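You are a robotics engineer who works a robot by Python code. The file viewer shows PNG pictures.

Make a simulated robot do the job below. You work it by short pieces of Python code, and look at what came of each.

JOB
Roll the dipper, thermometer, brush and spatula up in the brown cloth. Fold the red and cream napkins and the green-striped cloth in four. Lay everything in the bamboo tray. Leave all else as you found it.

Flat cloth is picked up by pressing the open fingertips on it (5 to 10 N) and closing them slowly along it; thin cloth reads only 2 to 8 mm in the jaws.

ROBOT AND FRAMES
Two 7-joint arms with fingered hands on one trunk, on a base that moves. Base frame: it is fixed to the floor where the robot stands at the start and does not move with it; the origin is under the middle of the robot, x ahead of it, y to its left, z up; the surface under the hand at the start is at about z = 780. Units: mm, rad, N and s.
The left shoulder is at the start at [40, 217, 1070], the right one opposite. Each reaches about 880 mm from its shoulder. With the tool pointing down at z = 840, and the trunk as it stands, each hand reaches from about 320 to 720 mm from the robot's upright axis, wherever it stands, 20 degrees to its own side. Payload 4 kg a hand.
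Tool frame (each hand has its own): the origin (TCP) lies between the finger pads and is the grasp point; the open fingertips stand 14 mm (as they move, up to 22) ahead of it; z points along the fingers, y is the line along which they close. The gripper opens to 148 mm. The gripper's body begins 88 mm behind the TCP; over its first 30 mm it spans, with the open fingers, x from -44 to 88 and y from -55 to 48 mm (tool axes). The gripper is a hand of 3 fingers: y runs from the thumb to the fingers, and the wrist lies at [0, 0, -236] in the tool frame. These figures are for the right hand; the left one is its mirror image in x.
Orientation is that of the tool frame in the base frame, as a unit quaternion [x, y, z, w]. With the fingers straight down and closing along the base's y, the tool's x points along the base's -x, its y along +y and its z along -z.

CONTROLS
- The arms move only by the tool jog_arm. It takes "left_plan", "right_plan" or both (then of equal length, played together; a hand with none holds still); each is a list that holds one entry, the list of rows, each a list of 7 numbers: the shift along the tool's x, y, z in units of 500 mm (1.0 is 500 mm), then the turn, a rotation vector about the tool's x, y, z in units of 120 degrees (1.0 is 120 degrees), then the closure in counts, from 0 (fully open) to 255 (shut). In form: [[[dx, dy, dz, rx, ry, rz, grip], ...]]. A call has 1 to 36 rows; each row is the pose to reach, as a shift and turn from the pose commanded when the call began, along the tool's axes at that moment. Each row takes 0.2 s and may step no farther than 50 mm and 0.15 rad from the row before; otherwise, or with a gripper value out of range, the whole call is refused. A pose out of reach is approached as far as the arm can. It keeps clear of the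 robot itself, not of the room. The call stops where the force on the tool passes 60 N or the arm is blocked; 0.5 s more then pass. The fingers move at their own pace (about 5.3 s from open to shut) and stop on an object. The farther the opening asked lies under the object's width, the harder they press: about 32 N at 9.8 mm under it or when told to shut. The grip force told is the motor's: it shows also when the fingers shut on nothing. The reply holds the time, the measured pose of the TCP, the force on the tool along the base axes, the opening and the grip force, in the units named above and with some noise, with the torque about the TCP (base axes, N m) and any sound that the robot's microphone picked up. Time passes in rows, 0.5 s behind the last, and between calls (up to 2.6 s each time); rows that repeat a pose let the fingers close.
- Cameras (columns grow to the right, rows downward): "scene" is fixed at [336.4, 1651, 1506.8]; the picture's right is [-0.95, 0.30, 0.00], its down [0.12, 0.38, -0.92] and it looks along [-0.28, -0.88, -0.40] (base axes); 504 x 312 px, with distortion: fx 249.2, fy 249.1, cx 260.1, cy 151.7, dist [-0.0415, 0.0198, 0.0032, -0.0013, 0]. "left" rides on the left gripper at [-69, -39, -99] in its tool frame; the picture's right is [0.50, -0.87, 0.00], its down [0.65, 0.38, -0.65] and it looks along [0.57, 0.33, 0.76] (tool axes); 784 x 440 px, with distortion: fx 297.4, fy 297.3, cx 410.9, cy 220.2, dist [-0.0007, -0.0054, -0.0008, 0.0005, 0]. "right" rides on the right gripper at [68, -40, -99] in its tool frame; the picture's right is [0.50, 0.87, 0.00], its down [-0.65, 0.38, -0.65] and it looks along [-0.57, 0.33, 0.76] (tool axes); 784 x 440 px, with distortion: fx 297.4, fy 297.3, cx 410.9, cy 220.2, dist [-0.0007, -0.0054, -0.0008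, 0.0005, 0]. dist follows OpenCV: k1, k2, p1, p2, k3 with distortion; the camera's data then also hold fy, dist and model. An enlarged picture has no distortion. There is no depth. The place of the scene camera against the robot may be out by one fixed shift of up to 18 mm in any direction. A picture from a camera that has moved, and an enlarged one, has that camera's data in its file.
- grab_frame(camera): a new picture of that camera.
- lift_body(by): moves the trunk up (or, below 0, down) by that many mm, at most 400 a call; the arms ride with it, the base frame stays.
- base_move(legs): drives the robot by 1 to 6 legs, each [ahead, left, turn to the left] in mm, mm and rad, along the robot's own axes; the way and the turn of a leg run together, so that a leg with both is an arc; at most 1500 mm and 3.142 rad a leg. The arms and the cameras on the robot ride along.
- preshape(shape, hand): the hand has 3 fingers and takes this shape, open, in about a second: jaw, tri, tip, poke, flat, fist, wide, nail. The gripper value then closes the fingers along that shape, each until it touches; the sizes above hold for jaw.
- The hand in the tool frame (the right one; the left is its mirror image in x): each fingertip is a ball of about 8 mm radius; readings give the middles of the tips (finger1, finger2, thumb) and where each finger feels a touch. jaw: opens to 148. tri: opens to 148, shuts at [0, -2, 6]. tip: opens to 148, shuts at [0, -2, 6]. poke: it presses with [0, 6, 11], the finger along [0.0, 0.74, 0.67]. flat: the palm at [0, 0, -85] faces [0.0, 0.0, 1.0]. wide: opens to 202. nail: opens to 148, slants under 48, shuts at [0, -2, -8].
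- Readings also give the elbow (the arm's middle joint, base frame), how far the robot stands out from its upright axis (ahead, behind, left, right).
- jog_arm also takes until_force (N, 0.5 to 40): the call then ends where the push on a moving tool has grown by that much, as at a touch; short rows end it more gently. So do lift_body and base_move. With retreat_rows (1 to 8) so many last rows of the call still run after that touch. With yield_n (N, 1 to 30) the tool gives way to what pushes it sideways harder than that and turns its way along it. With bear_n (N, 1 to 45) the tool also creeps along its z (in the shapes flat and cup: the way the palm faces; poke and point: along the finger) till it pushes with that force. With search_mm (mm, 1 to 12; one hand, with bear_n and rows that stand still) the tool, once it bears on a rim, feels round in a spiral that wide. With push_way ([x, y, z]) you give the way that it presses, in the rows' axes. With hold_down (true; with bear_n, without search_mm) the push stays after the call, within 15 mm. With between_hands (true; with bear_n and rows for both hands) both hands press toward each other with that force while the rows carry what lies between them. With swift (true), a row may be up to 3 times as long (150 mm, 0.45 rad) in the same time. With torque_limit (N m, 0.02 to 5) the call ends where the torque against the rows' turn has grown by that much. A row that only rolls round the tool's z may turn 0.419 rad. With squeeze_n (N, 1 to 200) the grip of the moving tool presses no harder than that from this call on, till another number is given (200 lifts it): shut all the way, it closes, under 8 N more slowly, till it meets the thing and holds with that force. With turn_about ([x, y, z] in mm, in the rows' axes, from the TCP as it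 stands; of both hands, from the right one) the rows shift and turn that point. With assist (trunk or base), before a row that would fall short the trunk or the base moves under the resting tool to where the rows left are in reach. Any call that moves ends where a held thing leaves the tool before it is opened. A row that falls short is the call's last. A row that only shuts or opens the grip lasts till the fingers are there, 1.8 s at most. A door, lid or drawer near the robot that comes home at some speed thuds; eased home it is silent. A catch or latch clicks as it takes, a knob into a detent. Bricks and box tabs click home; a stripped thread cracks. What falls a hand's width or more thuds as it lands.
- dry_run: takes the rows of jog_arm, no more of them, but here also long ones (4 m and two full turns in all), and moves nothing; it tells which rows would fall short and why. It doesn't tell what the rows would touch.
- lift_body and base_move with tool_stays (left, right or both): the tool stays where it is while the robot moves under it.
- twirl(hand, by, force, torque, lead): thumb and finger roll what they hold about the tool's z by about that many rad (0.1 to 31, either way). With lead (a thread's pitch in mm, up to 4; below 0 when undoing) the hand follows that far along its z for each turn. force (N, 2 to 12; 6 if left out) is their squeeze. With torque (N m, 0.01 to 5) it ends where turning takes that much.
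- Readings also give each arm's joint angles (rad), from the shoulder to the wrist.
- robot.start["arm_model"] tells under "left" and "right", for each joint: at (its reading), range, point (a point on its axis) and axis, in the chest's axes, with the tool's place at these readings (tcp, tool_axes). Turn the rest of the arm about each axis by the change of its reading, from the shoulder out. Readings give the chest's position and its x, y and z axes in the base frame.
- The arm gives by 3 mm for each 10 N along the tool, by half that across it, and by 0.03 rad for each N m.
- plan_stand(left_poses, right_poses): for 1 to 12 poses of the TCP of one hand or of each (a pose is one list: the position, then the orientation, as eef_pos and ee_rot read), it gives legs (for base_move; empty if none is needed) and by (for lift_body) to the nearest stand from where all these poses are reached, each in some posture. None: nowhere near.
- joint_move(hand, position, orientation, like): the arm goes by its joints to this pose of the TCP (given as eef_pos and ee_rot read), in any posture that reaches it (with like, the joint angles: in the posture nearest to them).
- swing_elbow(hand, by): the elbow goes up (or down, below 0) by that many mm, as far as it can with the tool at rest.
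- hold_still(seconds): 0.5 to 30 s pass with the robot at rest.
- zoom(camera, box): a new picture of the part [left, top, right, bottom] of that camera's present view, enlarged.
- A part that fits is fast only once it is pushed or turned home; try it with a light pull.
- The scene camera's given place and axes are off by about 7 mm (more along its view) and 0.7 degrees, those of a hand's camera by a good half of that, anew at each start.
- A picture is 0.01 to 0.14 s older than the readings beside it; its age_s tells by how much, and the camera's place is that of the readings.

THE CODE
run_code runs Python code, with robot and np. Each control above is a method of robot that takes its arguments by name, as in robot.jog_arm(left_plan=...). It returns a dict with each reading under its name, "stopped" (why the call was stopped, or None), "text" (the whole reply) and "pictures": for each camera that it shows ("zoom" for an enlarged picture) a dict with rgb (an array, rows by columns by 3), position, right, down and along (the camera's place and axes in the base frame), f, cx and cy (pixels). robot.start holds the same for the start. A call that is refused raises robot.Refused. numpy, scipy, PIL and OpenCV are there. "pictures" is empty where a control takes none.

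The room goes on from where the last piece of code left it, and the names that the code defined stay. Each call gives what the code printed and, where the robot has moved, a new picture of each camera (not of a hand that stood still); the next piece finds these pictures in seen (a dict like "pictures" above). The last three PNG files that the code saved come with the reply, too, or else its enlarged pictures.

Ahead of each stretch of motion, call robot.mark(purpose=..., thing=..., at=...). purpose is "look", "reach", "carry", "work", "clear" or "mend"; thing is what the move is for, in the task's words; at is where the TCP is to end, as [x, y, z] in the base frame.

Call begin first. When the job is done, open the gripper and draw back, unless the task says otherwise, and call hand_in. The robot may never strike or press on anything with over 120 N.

Request:
begin()

```text
The code runs in /workdir/runs/start0.
time_s: 0.0
left_eef_pos: [441.0, 203.2, 977.8]
left_ee_rot: [0.001, 1.0, 0.0, 0.0]
left_contact_force: [0.0, 0.0, 0.0]
left_ft_torque: [0.0, 0.0, 0.0]
left_finger_gap: 147.8
left_grasp_force: 0.0
left_shape: jaw
left_fingertips: [[-70.9, 41.4, 6.2], [71.3, 40.7, 5.6], [-0.5, -82.1, 6.3]]
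left_joint angles: [1.855, 0.757, -1.471, 1.929, -2.056, 2.21, -1.145]
left_elbow: [314.0, 446.0, 1153.0]
right_eef_pos: [439.5, -107.4, 1003.0]
right_ee_rot: [0.001, 1.0, 0.0, -0.001]
right_contact_force: [0.0, 0.0, 0.0]
right_ft_torque: [0.0, 0.0, 0.0]
right_finger_gap: 147.8
right_grasp_force: 0.0
right_shape: jaw
right_fingertips: [[70.9, 41.1, 6.5], [-71.1, 41.5, 5.9], [-0.4, -81.7, 5.6]]
right_joint angles: [2.016, 0.513, -1.618, 1.838, -1.817, 1.998, 2.238]
right_elbow: [341.0, -370.0, 1212.0]
trunk travel left (down, up): [-239.0, 267.0]
robot x, y, heading: [-0.2, 0.7, 0.002]
stands out: [540.0, 280.0, 510.0, 430.0]
chest position: [4.8, 0.5, 1068.8]
chest axes: [[1.0, 0.0, -0.0045], [0.0, 1.0, -0.0004], [0.0045, 0.0004, 1.0]]
at 0 s; pictures: scene, right, left
```

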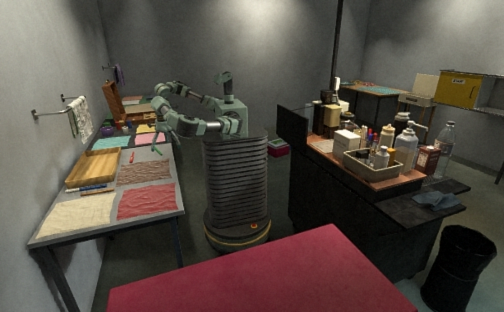

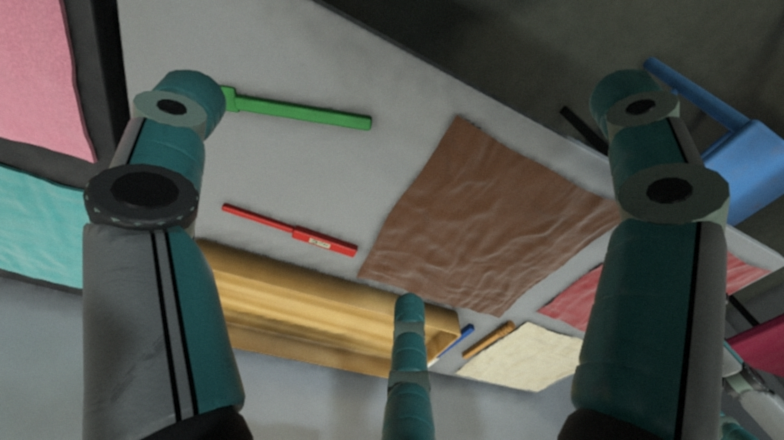

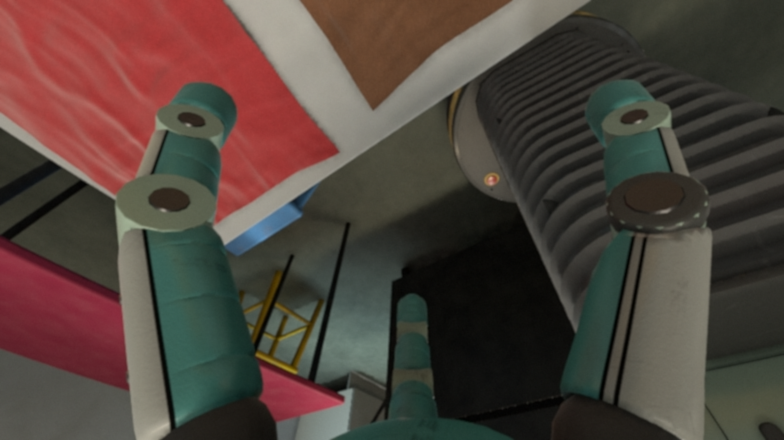

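```python
import numpy as np, json
from PIL import Image
print(robot.start.keys())
print({k:v for k,v in robot.start.items() if k not in('pictures','text')})
for k,p in robot.start['pictures'].items(): print(k,{a:b for a,b in p.items() if a!='rgb'})
z=robot.zoom(camera='scene',box=[10,80,210,260])
print(z['text'])
print({k:v for k,v in z['pictures']['zoom'].items() if k!='rgb'}, z['pictures']['zoom']['rgb'].shape)
z2=robot.zoom(camera='scene',box=[20,130,190,250])
z3=robot.zoom(camera='scene',box=[20,80,130,160])
```

```text
dict_keys(['stopped', 'text', 'time_s', 'left_eef_pos', 'left_ee_rot', 'left_contact_force', 'left_ft_torque', 'left_finger_gap', 'left_grasp_force', 'left_shape', 'left_fingertips', 'left_joint angles', 'left_elbow', 'right_eef_pos', 'right_ee_rot', 'right_contact_force', 'right_ft_torque', 'right_finger_gap', 'right_grasp_force', 'right_shape', 'right_fingertips', 'right_joint angles', 'right_elbow', 'trunk travel left (down, up)', 'robot x, y, heading', 'stands out', 'chest position', 'chest axes', 'pictures', 'arm_model'])
{'stopped': None, 'time_s': 0.0, 'left_eef_pos': [441.0, 203.2, 977.8], 'left_ee_rot': [0.001, 1.0, 0.0, 0.0], 'left_contact_force': [0.0, 0.0, 0.0], 'left_ft_torque': [0.0, 0.0, 0.0], 'left_finger_gap': 147.8, 'left_grasp_force': 0.0, 'left_shape': 'jaw', 'left_fingertips': [[-70.9, 41.4, 6.2], [71.3, 40.7, 5.6], [-0.5, -82.1, 6.3]], 'left_joint angles': [1.855, 0.757, -1.471, 1.929, -2.056, 2.21, -1.145], 'left_elbow': [314.0, 446.0, 1153.0], 'right_eef_pos': [439.5, -107.4, 1003.0], 'right_ee_rot': [0.001, 1.0, 0.0, -0.001], 'right_contact_force': [0.0, 0.0, 0.0], 'right_ft_torque': [0.0, 0.0, 0.0], 'right_finger_gap': 147.8, 'right_grasp_force': 0.0, 'right_shape': 'jaw', 'right_fingertips': [[70.9, 41.1, 6.5], [-71.1, 41.5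, 5.9], [-0.4, -81.7, 5.6]], 'right_joint angles': [2.016, 0.513, -1.618, 1.838, -1.817, 1.998, 2.238], 'right_elbow': [341.0, -370.0, 1212.0], 'trunk travel left (down, up)': [-239.0, 267.0], 'robot x, y, heading': [-0.2, 0.7, 0.002], 'stands out': [540.0, 280.0, 510.0, 430.0], 'chest position': [4.8, 0.5, 1068.8], 'chest axes': [[1.0, 0.0, -0.0045], [0.0, 1.0, -0.0004], [0.0045, 0.0004, 1.0]], 'arm_model': {'left': {'at': [1.85494, 0.75782, -1.47114, 1.92789, -2.05513, 2.20906, -1.14424], 'range': [[-1.15192, 2.96706], [-0.40143, 2.56563], [-2.56563, 2.56563], [0.03491, 2.51327], [-2.86234, 2.86234], [-2.86234, 2.86234], [-3.00197, 3.00197]], 'point': [[35.2, 145.9, 1.0], [35.2, 216.1, 1.1], [111.5, 291.4, 23.8], [308.4, 445.3, 85.4], [365.2, 375.5, 112.0], [430.2, 202.2, 149.6], [430.7, 202.3, 94.6]], 'axis': [[0.0, -1.0, -0.0004], [-0.2846, -0.0004, 0.9586], [-0.6963, -0.6872, -0.207], [0.3487, -0.0718, -0.9345], [-0.3443, 0.9175, -0.199], [0.3552, 0.7876, 0.5035], [-0.0082, -0.0005, 1.0]], 'slides': [False, False, False, False, False, False, False], 'tcp': [432.2, 202.4, -86.1], 'tool_axes': [[-1.0, 0.0013, -0.0082], [0.0013, 1.0, 0.0005], [0.0082, 0.0005, -1.0]]}, 'right': {'at': [2.01586, 0.51348, -1.61879, 1.83731, -1.81602, 1.9991, 2.23821], 'range': [[-1.15192, 2.96706], [-0.40143, 2.56563], [-2.56563, 2.56563], [0.03491, 2.51327], [-2.86234, 2.86234], [-2.86234, 2.86234], [-3.00197, 3.00197]], 'point': [[35.2, -146.9, 0.9], [35.2, -217.0, 0.9], [121.2, -270.9, 42.3], [335.6, -370.4, 144.2], [383.3, -291.6, 162.3], [428.6, -108.6, 174.5], [429.1, -108.6, 119.5]], 'axis': [[0.0, -1.0, -0.0004], [0.4346, 0.0004, -0.9006], [0.7844, -0.4914, 0.3784], [-0.4129, 0.0414, 0.9098], [0.2398, 0.9687, 0.0648], [-0.5313, 0.6815, -0.5032], [0.0079, 0.0017, -1.0]], 'slides':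 [False, False, False, False, False, False, False], 'tcp': [430.5, -108.2, -61.2], 'tool_axes': [[-1.0, 0.001, -0.0079], [0.001, 1.0, 0.0018], [0.0079, 0.0017, -1.0]]}}}
scene {'position': array([ 336.4, 1651. , 1506.8]), 'right': array([-0.9535,  0.3014,  0.    ]), 'down': array([ 0.1193,  0.3772, -0.9184]), 'along': array([-0.2769, -0.8757, -0.3956]), 'f': 249.2, 'cx': 260.1, 'cy': 151.7, 'fy': 249.1, 'dist': array([-0.0415,  0.0198,  0.0032, -0.0013,  0.    ]), 'model': 'radial', 'age_s': 0.102}
right {'position': array([ 370.6, -147.2, 1102.3]), 'right': array([-0.4984,  0.8669,  0.0026]), 'down': array([0.6574, 0.376 , 0.6531]), 'along': array([ 0.5652,  0.3272, -0.7573]), 'f': 297.4, 'cx': 410.9, 'cy': 220.2, 'fy': 297.3, 'dist': array([-0.0007, -0.0054, -0.0008,  0.0005,  0.    ]), 'model': 'radial', 'age_s': 0.044}
left {'position': array([ 509.4,  163.8, 1077.3]), 'right': array([-5.018e-01, -8.650e-01,  4.000e-04]), 'down': array([-0.6533,  0.3793,  0.6552]), 'along': array([-0.5669,  0.3286, -0.7554]), 'f': 297.4, 'cx': 410.9, 'cy': 220.2, 'fy': 297.3, 'dist': array([-0.0007, -0.0054, -0.0008,  0.0005,  0.    ]), 'model': 'radial', 'age_s': 0.036}
1.70 times; it has an f, cx and cy of its own
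{'position': array([ 336.4, 1651. , 1506.8]), 'right': array([-0.9535,  0.3014,  0.    ]), 'down': array([ 0.1193,  0.3772, -0.9184]), 'along': array([-0.2769, -0.8757, -0.3956]), 'f': 424.7, 'cx': 451.8, 'cy': 126.3, 'age_s': 0.102} (313, 504, 3)
at 0 s; pictures: 002_zoom.png, 003_zoom.png, 004_zoom.png
```

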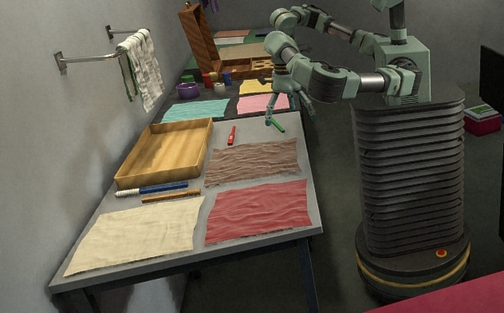

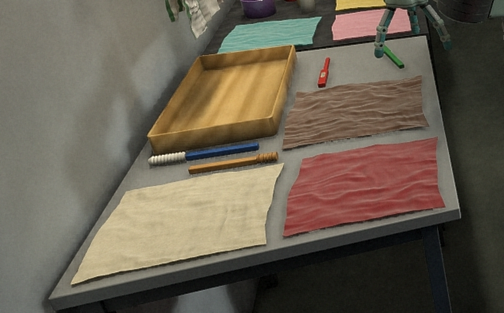

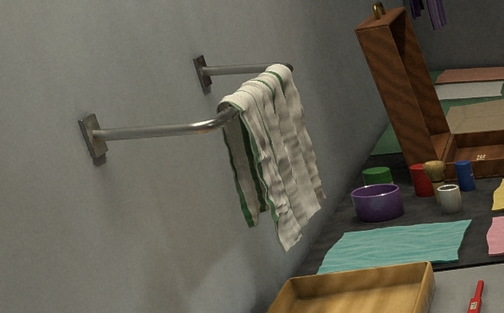

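```python
import cv2, os
from scipy.spatial.transform import Rotation as Rot
def proj(p,P):
    P=np.asarray(P,float); d=P-p['position']
    x=d@p['right']; y=d@p['down']; z=d@p['along']
    zz=np.where(z>1e-6,z,np.nan)
    x=x/zz;y=y/zz
    if 'dist' in p and p['dist'] is not None:
        k1,k2,p1,p2,k3=p['dist']; r2=x*x+y*y
        rad=1+k1*r2+k2*r2*r2+k3*r2**3
        x,y=x*rad+2*p1*x*y+p2*(r2+2*x*x), y*rad+p1*(r2+2*y*y)+2*p2*x*y
        x=np.where(r2<4,x,np.nan)
    return np.stack([p['f']*x+p['cx'],p.get('fy',p['f'])*y+p['cy']],-1)
def ray(p,u,v):
    x=(u-p['cx'])/p['f']; y=(v-p['cy'])/p.get('fy',p['f'])
    if 'dist' in p and p['dist'] is not None:
        K=np.eye(3)
        x,y=cv2.undistortPoints(np.array([[[x,y]]],float),K,np.array(p['dist'],float))[0,0]
    d=x*p['right']+y*p['down']+p['along']
    return d/np.linalg.norm(d)
def hit(p,u,v,z=780):
    d=ray(p,u,v); t=(z-p['position'][2])/d[2]; return p['position']+t*d
def tri(obs):
    A=np.zeros((3,3));b=np.zeros(3)
    for p,u,v in obs:
        d=ray(p,u,v);M=np.eye(3)-np.outer(d,d);A+=M;b+=M@p['position']
    X=np.linalg.solve(A,b)
    return X,[np.linalg.norm(np.cross(X-p['position'],ray(p,u,v))) for p,u,v in obs]
def ortho(p,xr=(300,1100),yr=(-400,800),z=780,s=1.0,grid=100,ret_mask=False):
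    # picture: up = +x, left = +y
    xs=np.arange(xr[1],xr[0],-1/s); ys=np.arange(yr[1],yr[0],-1/s)
    Y,X=np.meshgrid(ys,xs)
    uv=proj(p,np.stack([X,Y,np.full_like(X,z)],-1))
    uv=np.nan_to_num(uv,nan=-10).astype(np.float32)
    im=cv2.remap(np.ascontiguousarray(p['rgb']),uv[...,0],uv[...,1],cv2.INTER_CUBIC)
    h,w=p['rgb'].shape[:2]
    m=(uv[...,0]>=1)&(uv[...,0]<w-2)&(uv[...,1]>=1)&(uv[...,1]<h-2)
    if ret_mask: return im,m
    return drawgrid(im,xr,yr,s,grid)
def drawgrid(im,xr,yr,s,grid):
    im=im.copy()
    if not grid: return im
    ov=im.copy()
    for x in range(int(np.ceil(xr[0]/grid)*grid),int(xr[1])+1,grid):
        r=int(round((xr[1]-x)*s)); cv2.line(ov,(0,r),(im.shape[1],r),(0,255,255),1)
    for y in range(int(np.ceil(yr[0]/grid)*grid),int(yr[1])+1,grid):
        c=int(round((yr[1]-y)*s)); cv2.line(ov,(c,0),(c,im.shape[0]),(0,255,255),1)
    im=cv2.addWeighted(ov,0.3,im,0.7,0)
    for x in range(int(np.ceil(xr[0]/grid)*grid),int(xr[1])+1,grid):
        r=int(round((xr[1]-x)*s)); cv2.putText(im,str(x),(2,r-2),0,0.4,(255,255,0),1)
    for y in range(int(np.ceil(yr[0]/grid)*grid),int(yr[1])+1,grid):
        c=int(round((yr[1]-y)*s)); cv2.putText(im,str(y),(c+2,12),0,0.4,(255,255,0),1)
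    return im
def save(im,name): Image.fromarray(im).save(name)
def zoom(cam,box): return robot.zoom(camera=cam,box=[float(b) for b in box])['pictures']['zoom']
def scene_tiles(box,w=80,h=49):
    ps=[]
    for u in np.arange(box[0],box[2],w*0.85):
        for v in np.arange(box[1],box[3],h*0.85):
            ps.append(zoom('scene',[u,v,u+w,v+h]))
    return ps
def mosaic(ps,xr,yr,z=780,s=1.0,grid=100):
    out=None
    for p in ps:
        im,m=ortho(p,xr,yr,z,s,ret_mask=True)
        if out is None: out=np.zeros_like(im)
        out[m]=im[m]
    return drawgrid(out,xr,yr,s,grid)
S0=robot.start['pictures']
tiles0=scene_tiles([22,120,180,245])
print(len(tiles0))
save(mosaic(tiles0,(300,1100),(-400,800)),'o_scene.png')
save(ortho(S0['right']),'o_right.png')
save(ortho(S0['left']),'o_left.png')
```

```text
12
at 0 s; pictures: o_scene.png, o_right.png, o_left.png
```

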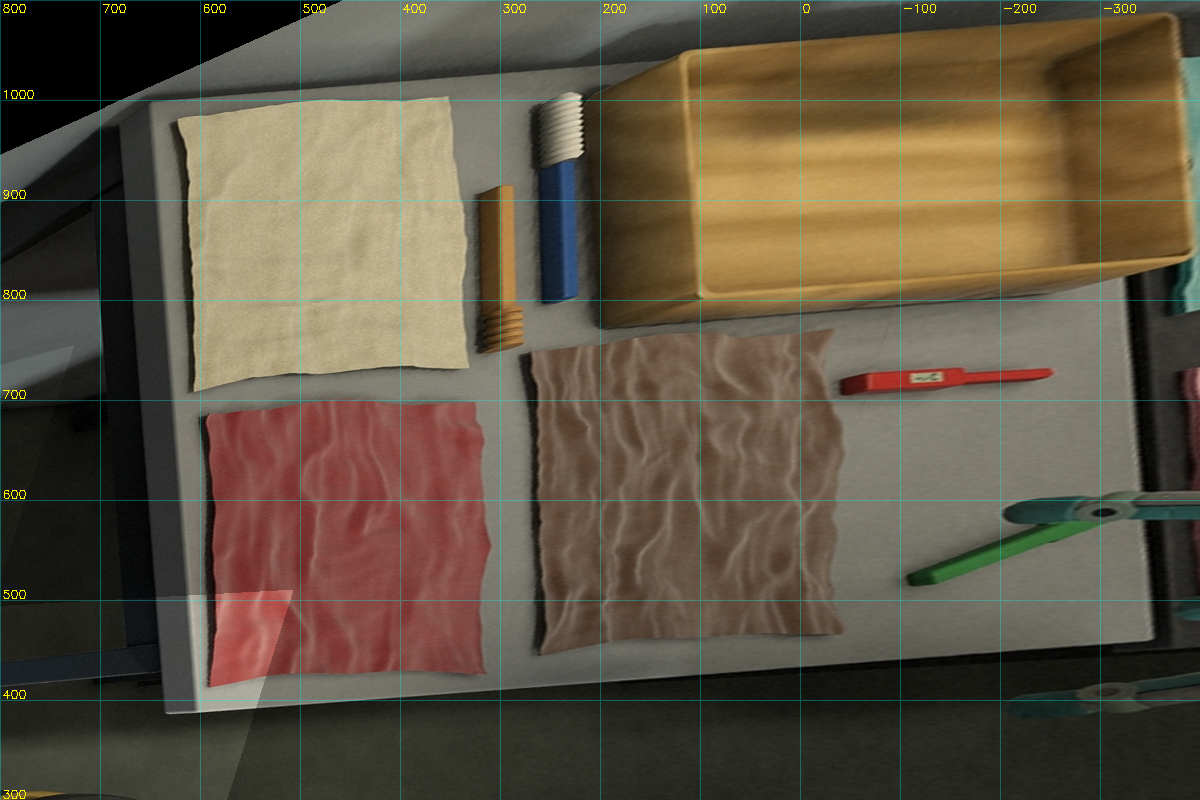

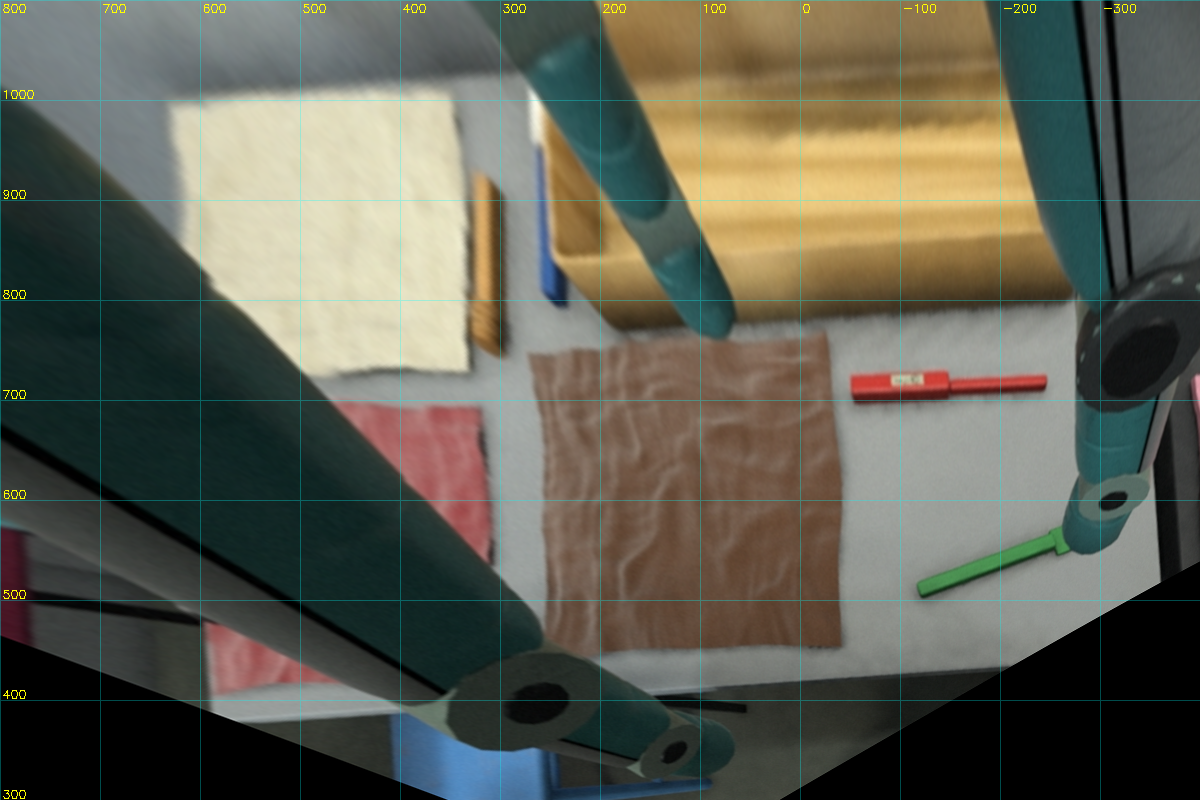

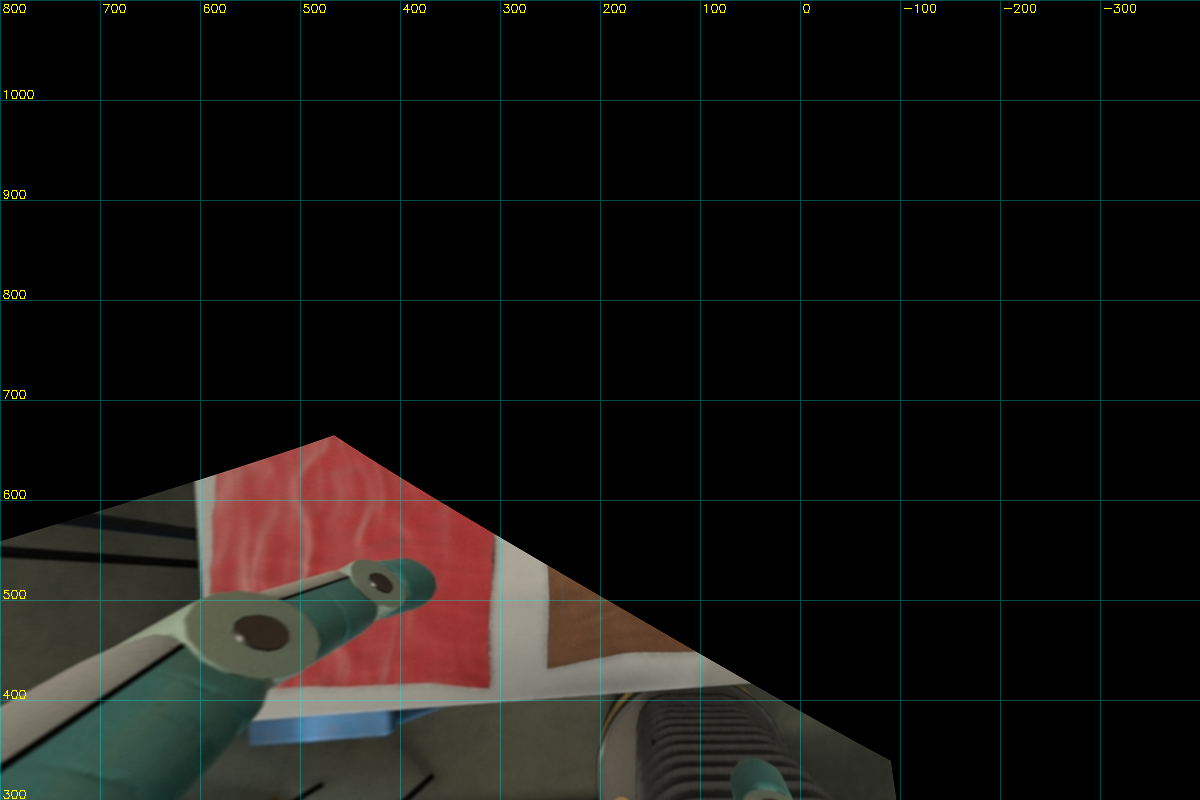

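```python
za=zoom('scene',[55,88,103,148]); save(cv2.resize(za['rgb'],None,fx=2,fy=2,interpolation=cv2.INTER_CUBIC),'a.png')
zb=zoom('scene',[55,170,125,205]); save(cv2.resize(zb['rgb'],None,fx=2,fy=2,interpolation=cv2.INTER_CUBIC),'b.png')
zc=zoom('right',[190,60,420,280]); save(cv2.resize(zc['rgb'],None,fx=1.5,fy=1.5,interpolation=cv2.INTER_CUBIC),'c.png')
```

```text
at 0 s; pictures: a.png, b.png, c.png
```

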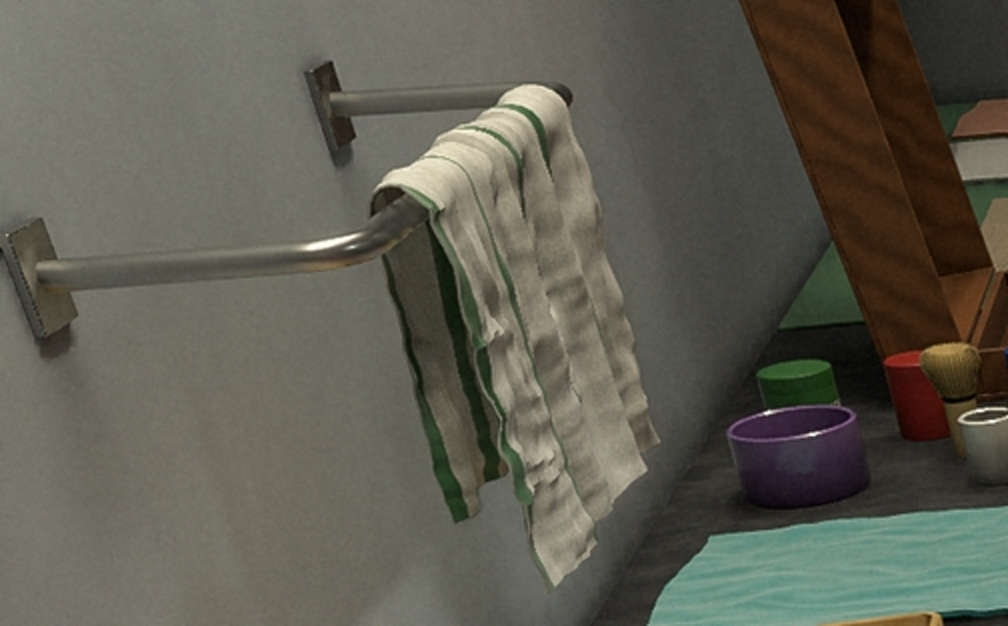

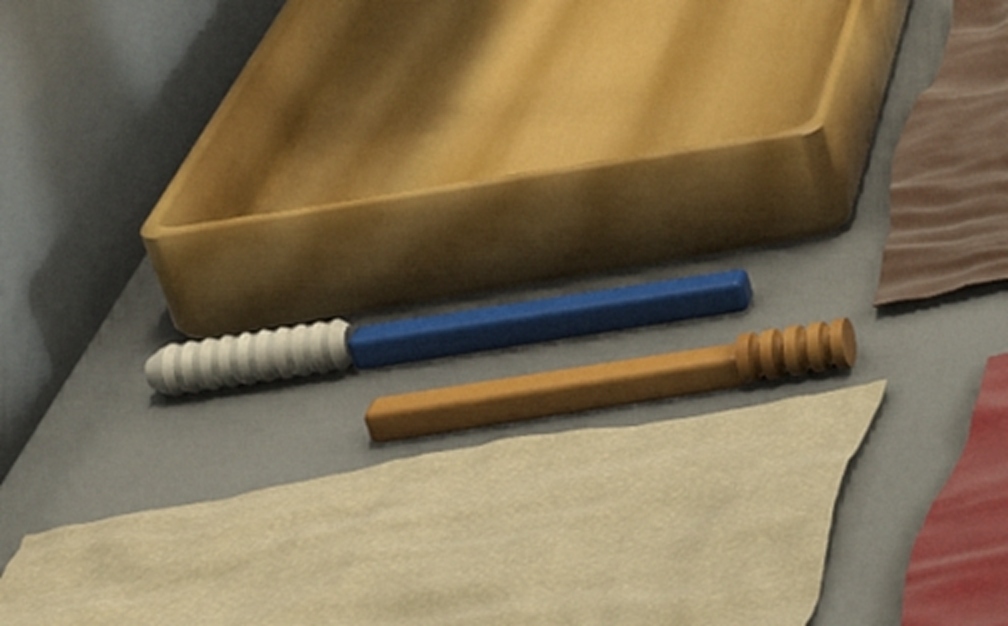

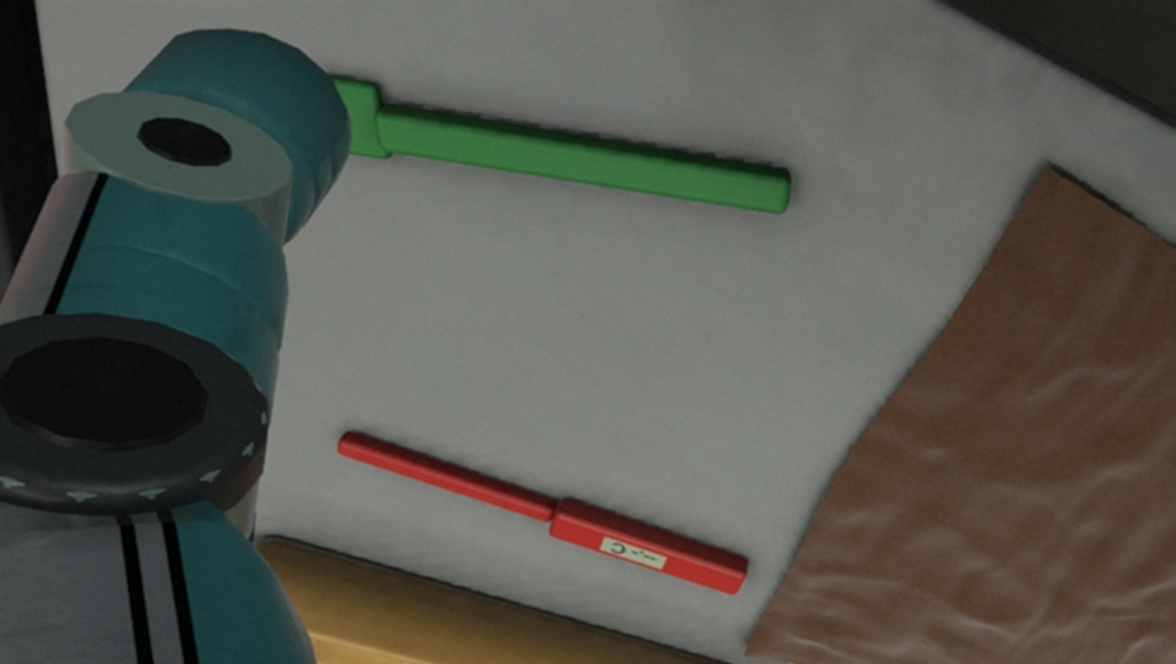

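```python
import datetime; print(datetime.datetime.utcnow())
sc=robot.grab_frame(camera='scene')['pictures']['scene']
big=scene_tiles([0,60,504,312],w=168,h=104)
a=mosaic(big,(-1000,1300),(-800,1500),z=0,s=0.3,grid=200)
b=ortho(S0['left'],(-1000,1300),(-800,1500),z=0,s=0.3,grid=200)
c=ortho(S0['right'],(-1000,1300),(-800,1500),z=0,s=0.3,grid=200)
save(np.hstack([a,b,c]),'a.png')
zb=zoom('scene',[130,60,310,260]); save(cv2.resize(zb['rgb'],None,fx=2.5,fy=2.5,interpolation=cv2.INTER_CUBIC),'b.png')
zc=zoom('scene',[20,200,200,312]); save(np.clip(cv2.resize(zc['rgb'],None,fx=2,fy=2,interpolation=cv2.INTER_CUBIC).astype(float)*2.5,0,255).astype(np.uint8),'c.png')
```

```text
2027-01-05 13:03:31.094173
Traceback (most recent call last):
  File "code4", line 4, in <module>
    big=scene_tiles([0,60,504,312],w=168,h=104)
  File "code2", line 61, in scene_tiles
    ps.append(zoom('scene',[u,v,u+w,v+h]))
              ~~~~^^^^^^^^^^^^^^^^^^^^^^^
  File "code2", line 56, in zoom
    def zoom(cam,box): return robot.zoom(camera=cam,box=[float(b) for b in box])['pictures']['zoom']
                              ~~~~~~~~~~^^^^^^^^^^^^^^^^^^^^^^^^^^^^^^^^^^^^^^^^
Refused: 340.79999999999995 is not a number from 0 to 312
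at 0 s; pictures: 021_zoom.png, 022_zoom.png
```

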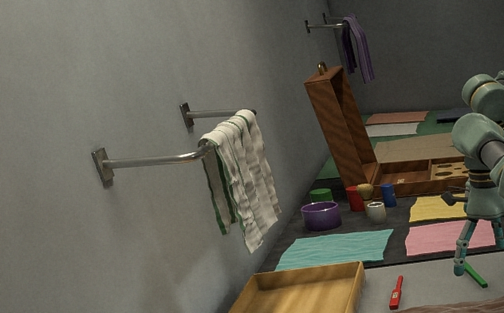

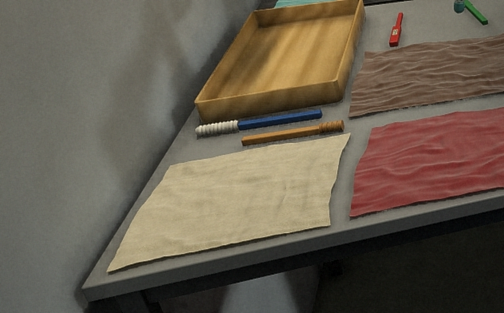

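```python
a=ortho(sc,(-1000,1300),(-800,1500),z=0,s=0.3,grid=200)
b=ortho(S0['left'],(-1000,1300),(-800,1500),z=0,s=0.3,grid=200)
c=ortho(S0['right'],(-1000,1300),(-800,1500),z=0,s=0.3,grid=200)
def bright(im,g=0.6): return (255*(im/255.)**g).astype(np.uint8)
def up(im,f): return cv2.resize(im,None,fx=f,fy=f,interpolation=cv2.INTER_CUBIC)
save(bright(np.hstack([a,b,c])),'a.png')
zb=zoom('scene',[130,60,310,260]); save(bright(up(zb['rgb'],2.5)),'b.png')
zc=zoom('scene',[20,200,200,312]); save(bright(up(zc['rgb'],2),0.45),'c.png')
```

```text
at 0 s; pictures: b.png, c.png
```

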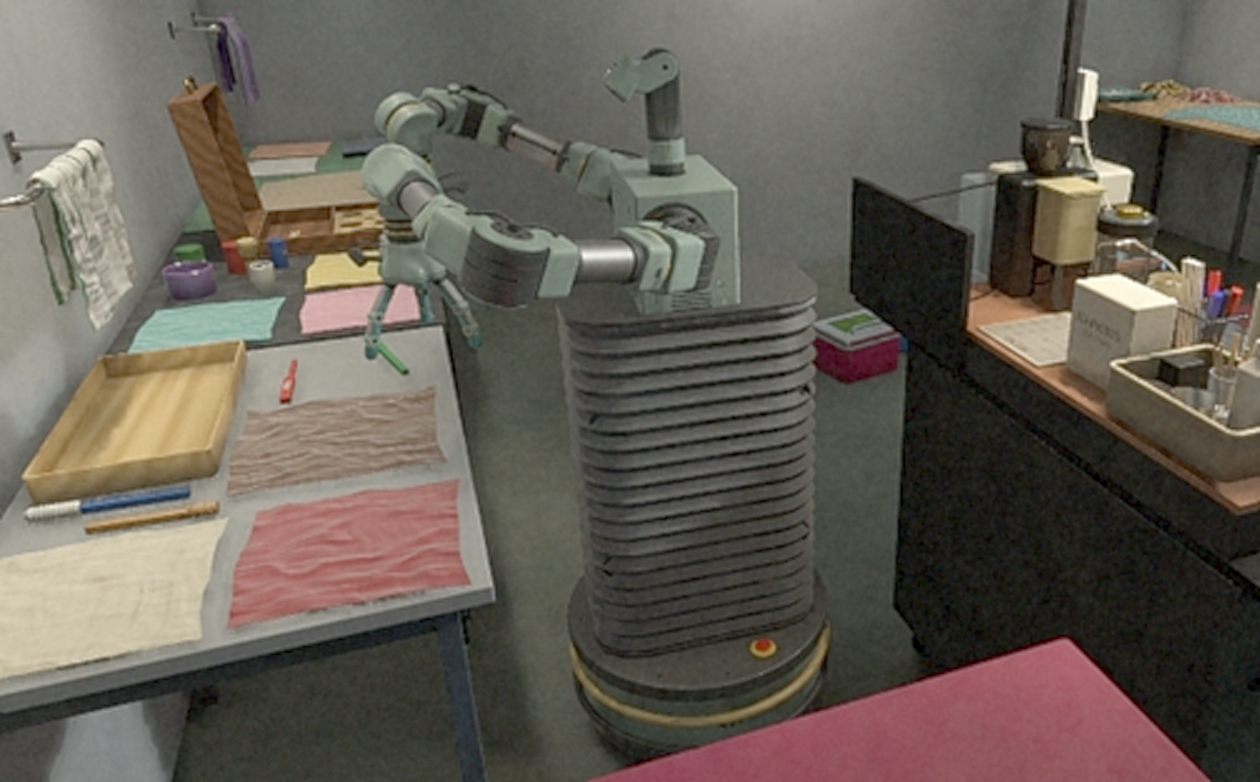

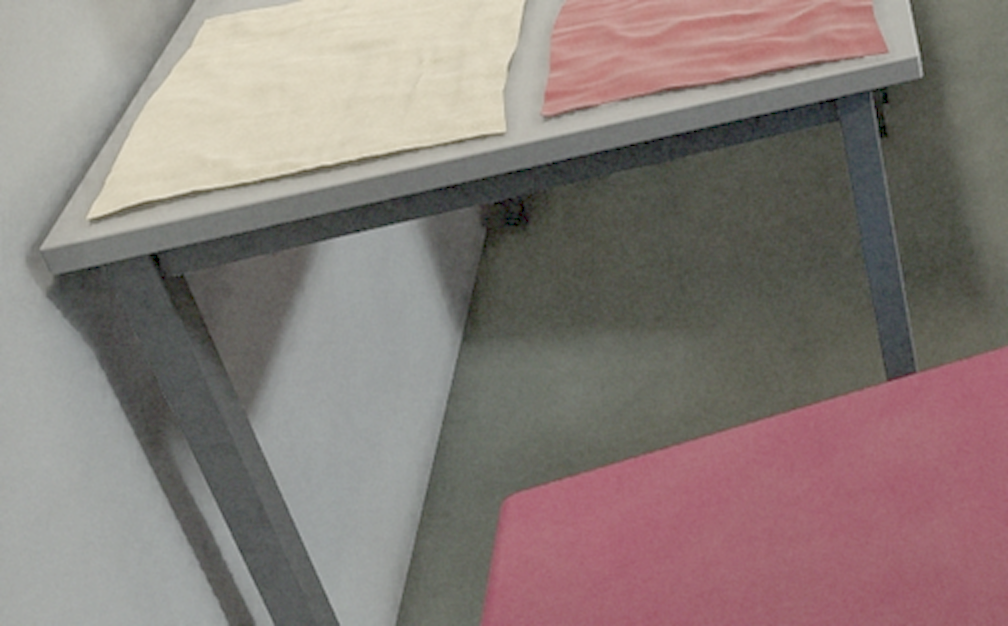

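View /workdir/runs/start0/a.png

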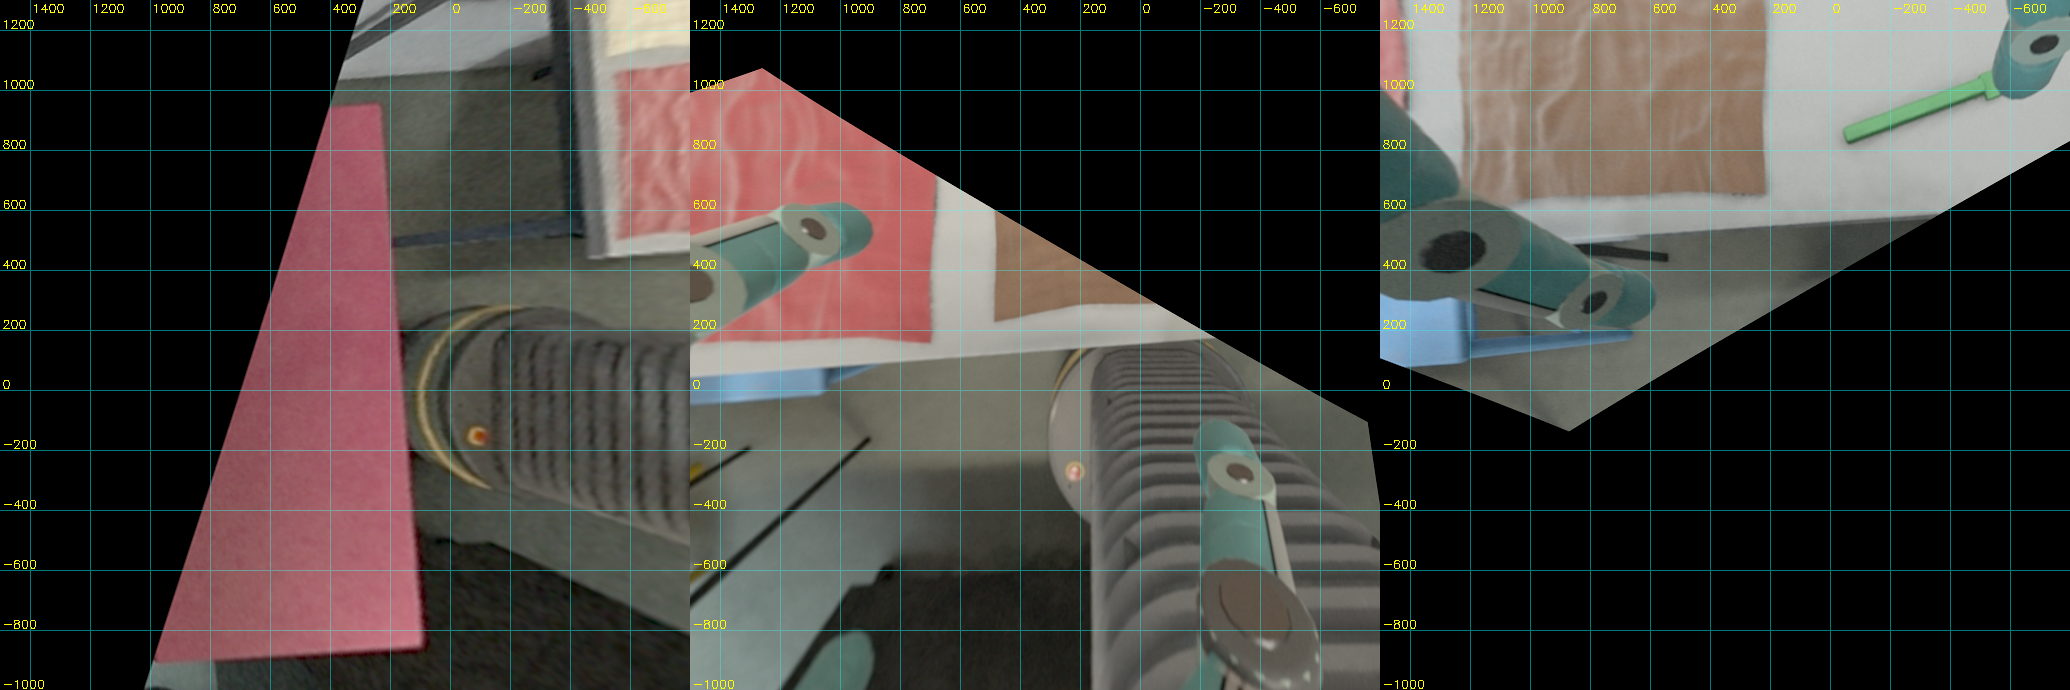

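```python
def hity(p,u,v,y):
    d=ray(p,u,v); t=(y-p['position'][1])/d[1]; return p['position']+t*d
def hitplane(p,u,v,P0,n):
    d=ray(p,u,v); t=((np.array(P0)-p['position'])@n)/(d@n); return p['position']+t*d
np.set_printoptions(precision=1,suppress=True,linewidth=160)
for (u,v) in [(557,310),(575,560),(595,640),(815,300),(812,600),(568,630),(830,620),(607,160),(700,158)]:
    print((u,v),[hity(zb,u/2.5,v/2.5,y) for y in (-120,0,120)])
print('table corners',[hit(zc,u/2,v/2) for u,v in [(42,250),(921,55)]], hit(zb,443/2.5,327/2.5))
print('red table',[[hit(sc,u,v,z) for z in (720,780)] for u,v in [(110,289),(332,224)]])
print('wall floor',[hit(zc,u/2,v/2,0) for u,v in [(400,620),(484,240)]])
AM=robot.start['arm_model']
def fk(side,q,full=False):
    m=AM[side]; R=np.eye(3); t=np.zeros(3); pts=[];axs=[]
    for i in range(7):
        a=np.array(m['axis'][i]); a=a/np.linalg.norm(a); p=np.array(m['point'][i])
        pts.append(R@p+t); axs.append(R@a)
        Ri=Rot.from_rotvec(a*(q[i]-m['at'][i])).as_matrix()
        t=R@(p-Ri@p)+t; R=R@Ri
    T=np.array(m['tool_axes']).T
    P=R@np.array(m['tcp'])+t
    return (P,R@T,np.array(pts),np.array(axs)) if full else (P,R@T)
for s in ('left','right'):
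    P,R,pts,axs=fk(s,AM[s]['at'],True)
    print(s,P,np.linalg.norm(pts[3]-pts[1]),np.linalg.norm(pts[5]-pts[3]))
    for q4 in (0.035,0.3,0.6,1.0):
        q=list(AM[s]['at']);q[3]=q4;P,R,pts,axs=fk(s,q,True);print(q4,np.linalg.norm(pts[5]-pts[1]),np.linalg.norm(P-pts[5]))
```

```text
(557, 310) [array([ 235.4, -120. ,  870.5]), array([242.2,   0. , 913.7]), array([249.1, 120. , 956.8])]
(575, 560) [array([ 250.3, -120. ,  304.2]), array([256.1,   0. , 385.7]), array([261.9, 120. , 467.2])]
(595, 640) [array([ 225.1, -120. ,   85.5]), array([232.6,  -0. , 181.8]), array([240.2, 120. , 278.1])]
(815, 300) [array([-284.9, -120. ,  834.5]), array([-242.8,    0. ,  880.1]), array([-200.7,  120. ,  925.6])]
(812, 600) [array([-286.7, -120. ,   76.8]), array([-244.4,    0. ,  173.7]), array([-202.2,  120. ,  270.6])]
(568, 630) [array([ 280.7, -120. ,  126.6]), array([284.5,  -0. , 220.2]), array([288.2, 120. , 313.7])]
(830, 620) [array([-333.5, -120. ,    6.9]), array([-288.2,    0. ,  108.5]), array([-242.8,  120. ,  210.1])]
(607, 160) [array([ 120.1, -120. , 1148.9]), array([ 134.8,    0. , 1173.2]), array([ 149.5,  120. , 1197.4])]
(700, 158) [array([ -52.9, -120. , 1142. ]), array([ -26.5,    0. , 1166.8]), array([  -0.2,  120. , 1191.5])]
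table corners [array([995.6, 651.8, 780. ]), array([386.2, 604. , 780. ])] [ 456.3 -339.8  780. ]
red table [[array([658.3, 914. , 720. ]), array([633.8, 970.2, 780. ])], [array([-279.4,  846.1,  720. ]), array([-232.4,  907.5,  780. ])]]
wall floor [array([1028.6,  375.7,    0. ]), array([1081. , -245.1,    0. ])]
left [432.2 202.4 -86.1] 366.43876705392404 279.3823365927059
0.035 643.9187656607346 235.7085700605728
0.3 644.8616524865566 235.7085700605729
0.6 632.5441605639802 235.70857006057292
1.0 594.5614201823812 235.70857006057287
right [ 430.5 -108.2  -61.2] 366.4786624075132 279.47509728059845
0.035 644.0625377642981 235.7079973187164
0.3 644.9858508382249 235.7079973187164
0.6 632.643247101267 235.7079973187164
1.0 594.6231092584322 235.70799731871637
at 0 s; pictures: none, as the robot has not moved
```

```python
TH=np.radians(4.0)
ex=np.array([np.cos(TH),np.sin(TH),0]); ey=np.array([-np.sin(TH),np.cos(TH),0]); ez=np.array([0,0,1.])
W0=np.array([1030,375,0.])
for nm,(u,v) in dict(plate1=(40,275),plate2=(332,104)).items():
    print(nm,hitplane(za,u/2,v/2,W0,ex))
for d in (150,170,190,210):
    print(d,[hitplane(za,u/2,v/2,W0-d*ex,ex) for u,v in [(365,245),(565,95),(410,195),(540,90)]])
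    print('   hem',[hitplane(za,u/2,v/2,W0-(d+15)*ex,ex) for u,v in [(555,587),(660,442)]],[hitplane(za,u/2,v/2,W0-(d-15)*ex,ex) for u,v in [(455,522)]])
from scipy.optimize import least_squares
def chest_of(r):
    return np.array(r['chest position'],float), np.array(r['chest axes'],float).T
def chest_at(x,y,h,z=1068.8):
    Rz=Rot.from_euler('z',h).as_matrix(); return np.array([x,y,z])+Rz@np.array([4.8,0,0]),Rz
def ik(side,P,R,chest,q0,wreg=0.02):
    c,C=chest; Pl=C.T@(np.array(P,float)-c); Rl=C.T@R
    rg=np.array(AM[side]['range']); q0=np.clip(q0,rg[:,0]+0.031,rg[:,1]-0.031)
    def f(q):
        p,r=fk(side,q)
        return np.r_[(p-Pl)/50,Rot.from_matrix(r@Rl.T).as_rotvec()*5,wreg*(q-q0)]
    s=least_squares(f,q0,bounds=(rg[:,0]+0.03,rg[:,1]-0.03),max_nfev=100)
    p,r=fk(side,s.x)
    return s.x,np.linalg.norm(p-Pl),np.linalg.norm(Rot.from_matrix(r@Rl.T).as_rotvec())
def ori(yaw_deg,tilt_deg=0,tilt_dir_deg=0):
    # fingers down, tool y (thumb->fingers) at table-yaw yaw_deg; then lean so that the fingers point toward tilt_dir
    a=TH+np.radians(yaw_deg); y=np.array([np.cos(a),np.sin(a),0]); z=-ez; x=np.cross(y,z)
    R=np.stack([x,y,z],1)
    b=TH+np.radians(tilt_dir_deg); d=np.array([np.cos(b),np.sin(b),0])
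    return Rot.from_rotvec(np.cross(-ez,d)*np.radians(tilt_deg)).as_matrix()@R
np.set_printoptions(precision=2,suppress=True,linewidth=170)
ch=chest_at(0,100,TH)
for side,y in (('left',200),('right',50)):
  q=np.array(AM[side]['at'])
  for yaws in ([90,45,0,-45,-90,-135,-180],[90,135,180]):
    q=np.array(AM[side]['at'])
    for yaw in yaws:
        q,e,er=ik(side,[560,y,795],ori(yaw),ch,q); print(side,yaw,q,round(e,1),round(er,2))
```

```text
plate1 [1043.5  181.3 1199.3]
plate2 [1074.2 -256.7 1202.9]
150 [array([ 889.6,  232.6, 1214.5]), array([ 917.1, -161.2, 1216.7]), array([ 895.2,  152.7, 1221.6]), array([ 913.8, -113.6, 1227.9])]
   hem [array([ 879.1,  167.3, 1014. ]), array([ 897.6,  -96.4, 1013.7])] [array([ 908.1,  183.3, 1059.4])]
170 [array([ 865.2,  295.2, 1227.4]), array([ 891.5,  -81.2, 1229.5]), array([ 870.5,  218.9, 1234.2]), array([ 888.3,  -35.6, 1240.3])]
   hem [array([ 854.3,  235. , 1036.5]), array([ 871.9,  -16.6, 1036.2])] [array([ 883.6,  246. , 1078.5])]
190 [array([ 840.7,  357.8, 1240.3]), array([ 865.8,   -1.2, 1242.3]), array([ 845.8,  285.1, 1246.8]), array([ 862.8,   42.3, 1252.6])]
   hem [array([ 829.5,  302.8, 1059. ]), array([ 846.3,   63.2, 1058.7])] [array([ 859.2,  308.7, 1097.6])]
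210 [array([ 816.3,  420.5, 1253.2]), array([ 840.2,   78.9, 1255.1]), array([ 821.1,  351.2, 1259.4]), array([ 837.3,  120.2, 1264.9])]
   hem [array([ 804.8,  370.6, 1081.5]), array([ 820.7,  143. , 1081.3])] [array([ 834.8,  371.5, 1116.8])]
left 90 [ 1.49  0.27 -1.56  1.31 -2.24  1.87 -1.13] 0.0 0.0
left 45 [ 1.54  0.27 -1.65  1.31 -2.13  1.78 -1.87] 0.0 0.0
left 0 [ 1.58  0.26 -1.73  1.31 -2.04  1.71 -2.62] 0.0 0.0
left -45 [ 1.9   0.18 -2.28  1.54 -1.57  1.08 -2.97] 18.3 0.13
left -90 [ 2.05  0.09 -2.54  1.86 -1.9   0.64 -2.97] 44.7 0.35
left -135 [ 2.03  0.14 -2.54  2.03 -2.56  0.59 -2.97] 73.8 0.57
left -180 [ 1.54 -0.21 -2.54  0.06 -2.83 -2.19 -2.11] 38.4 0.31
left 90 [ 1.49  0.27 -1.56  1.31 -2.24  1.87 -1.13] 0.0 0.0
left 135 [ 1.42  0.27 -1.44  1.31 -2.38  1.98 -0.41] 0.0 0.0
left 180 [ 1.35  0.25 -1.31  1.31 -2.55  2.11  0.29] 0.0 0.0
right 90 [ 1.61  0.34 -1.77  1.41 -2.01  1.67  2.12] 0.0 0.0
right 45 [ 1.55  0.35 -1.68  1.41 -2.11  1.76  2.87] 0.0 0.0
right 0 [ 1.27  0.24 -1.08  1.18 -2.83  2.41  2.97] 17.8 0.14
right -45 [ 1.51 -0.15 -1.21  0.06 -2.83  2.46  2.97] 47.0 0.43
right -90 [ 1.54 -0.05 -1.47  0.06 -2.83  2.83  2.97] 88.0 0.79
right -135 [ 1.49  0.14 -1.33  0.06 -2.83  2.83  2.97] 146.8 1.35
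right -180 [ 1.29  0.39 -0.91  0.06 -2.83  2.83  2.97] 210.4 1.93
right 90 [ 1.61  0.34 -1.77  1.41 -2.01  1.67  2.12] 0.0 0.0
right 135 [ 1.64  0.33 -1.84  1.41 -1.93  1.61  1.36] 0.0 0.0
right 180 [ 1.68  0.32 -1.9   1.41 -1.87  1.55  0.59] 0.0 0.0
at 0 s; pictures: none, as the robot has not moved
```

```python
TH=np.radians(4.05)
ex=np.array([np.cos(TH),np.sin(TH),0]); ey=np.array([-np.sin(TH),np.cos(TH),0])
RT=np.stack([ex,ey,ez],1)
def W(u,v,z): return u*ex+v*ey+z*ez
def T(P): return RT.T@np.asarray(P,float)
from scipy.interpolate import PchipInterpolator
from scipy.spatial.transform import Slerp
ST={'last':robot.start,'cmd':{},'grip':{'left':0,'right':0}}
def meas(side,r=None):
    r=r or ST['last']; return np.array(r[side+'_eef_pos'],float),Rot.from_quat(r[side+'_ee_rot']).as_matrix()
def sync(*sides):
    for s in sides or ('left','right'): ST['cmd'][s]=meas(s)
sync()
def G(gap): return float(np.clip(255*(1-gap/148.),0,255))
def report(r,sides=('left','right')):
    print('t',r['time_s'],'stopped:',r['stopped'])
    for s in sides:
        P,R=meas(s,r); zt=RT.T@R[:,2]; yt=RT.T@R[:,1]
        print(' ',s,'uvz',T(P).round(1),'zdir',zt.round(2),'yaw',round(np.degrees(np.arctan2(yt[1],yt[0]))%360,1),'F',r.get(s+'_contact_force'),'gap',r.get(s+'_finger_gap'),'gf',r.get(s+'_grasp_force'),'q',np.round(r[s+'_joint angles'],2))
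    extra=[l for l in r['text'].split('\n') if not any(k in l for k in('eef_pos','ee_rot','contact_force','ft_torque','finger_gap','grasp_force','_shape','fingertips','joint angles','elbow:','trunk travel','robot x','stands out','chest ','time_s'))]
    if extra: print('  ',' | '.join(extra))
def base_now():
    x,y,h=ST['last']['robot x, y, heading']; return x,y,h
def drive_to(u,v,hdeg=0,**kw):
    x,y,h=base_now(); P=W(u,v,0); d=P[:2]-[x,y]; dh=TH+np.radians(hdeg)-h
    hm=h+dh/2; k=1 if abs(dh)<1e-4 else (dh/2)/np.sin(dh/2)
    a=(d[0]*np.cos(hm)+d[1]*np.sin(hm))*k; l=(-d[0]*np.sin(hm)+d[1]*np.cos(hm))*k
    r=robot.base_move(legs=[[float(a),float(l),float(dh)]],**kw); ST['last']=r; sync()
    x,y,h=base_now(); print('base uv',T([x,y,0])[:2].round(1),'head',round(np.degrees(h-TH),2)); report(r); return r
def orthoT(p,ur=(400,1100),vr=(-450,650),z=780,s=1.0,grid=100,ret_mask=False):
    q=dict(p)
    for k in('position','right','down','along'): q[k]=RT.T@np.asarray(p[k],float)
    return ortho(q,ur,vr,z,s,grid,ret_mask)
b0=W(158,50,0)
robot.mark(purpose='reach',thing='spatula',at=[float(b0[0]+445),float(b0[1]-76),1003.])
r=drive_to(158,50)
print(r['text'])
```

```text
base uv [153.   47.7] head -0.5
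t 2.4 stopped: None
  left uvz [596.1 247.5 977.8] zdir [-0.  0. -1.] yaw 89.5 F [0.2, 0.3, 0.1] gap 147.8 gf 0.1 q [ 1.85  0.76 -1.47  1.93 -2.05  2.21 -1.14]
  right uvz [ 592.6  -63.  1003.2] zdir [-0.  0. -1.] yaw 89.5 F [-0.5, 0.2, -0.2] gap 147.8 gf 0.0 q [ 2.02  0.51 -1.62  1.84 -1.82  2.    2.24]
time_s: 2.4
left_eef_pos: [577.1, 289.0, 977.8]
left_ee_rot: [-0.031, 1.0, 0.0, -0.001]
left_contact_force: [0.2, 0.3, 0.1]
left_ft_torque: [-0.05, 0.03, -0.01]
left_finger_gap: 147.8
left_grasp_force: 0.1
left_shape: jaw
left_fingertips: [[-70.9, 41.4, 6.2], [71.3, 40.7, 5.6], [-0.5, -82.1, 6.3]]
left_joint angles: [1.854, 0.757, -1.471, 1.929, -2.054, 2.21, -1.143]
left_elbow: [435.0, 523.0, 1152.0]
right_eef_pos: [595.6, -21.0, 1003.2]
right_ee_rot: [-0.031, 1.0, 0.0, -0.001]
right_contact_force: [-0.5, 0.2, -0.2]
right_ft_torque: [-0.05, -0.08, 0.0]
right_finger_gap: 147.8
right_grasp_force: 0.0
right_shape: jaw
right_fingertips: [[70.9, 41.1, 6.5], [-71.1, 41.5, 5.9], [-0.4, -81.7, 5.6]]
right_joint angles: [2.016, 0.513, -1.62, 1.838, -1.815, 2.0, 2.238]
right_elbow: [515.0, -289.0, 1212.0]
trunk travel left (down, up): [-239.0, 267.0]
robot x, y, heading: [149.2, 58.4, 0.062]
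stands out: [540.0, 280.0, 510.0, 430.0]
chest position: [155.1, 58.9, 1068.8]
chest axes: [[0.9979, 0.0643, -0.004], [-0.0643, 0.9979, -0.0003], [0.004, 0.0006, 1.0]]
at 2 s; pictures: scene, right, left
```

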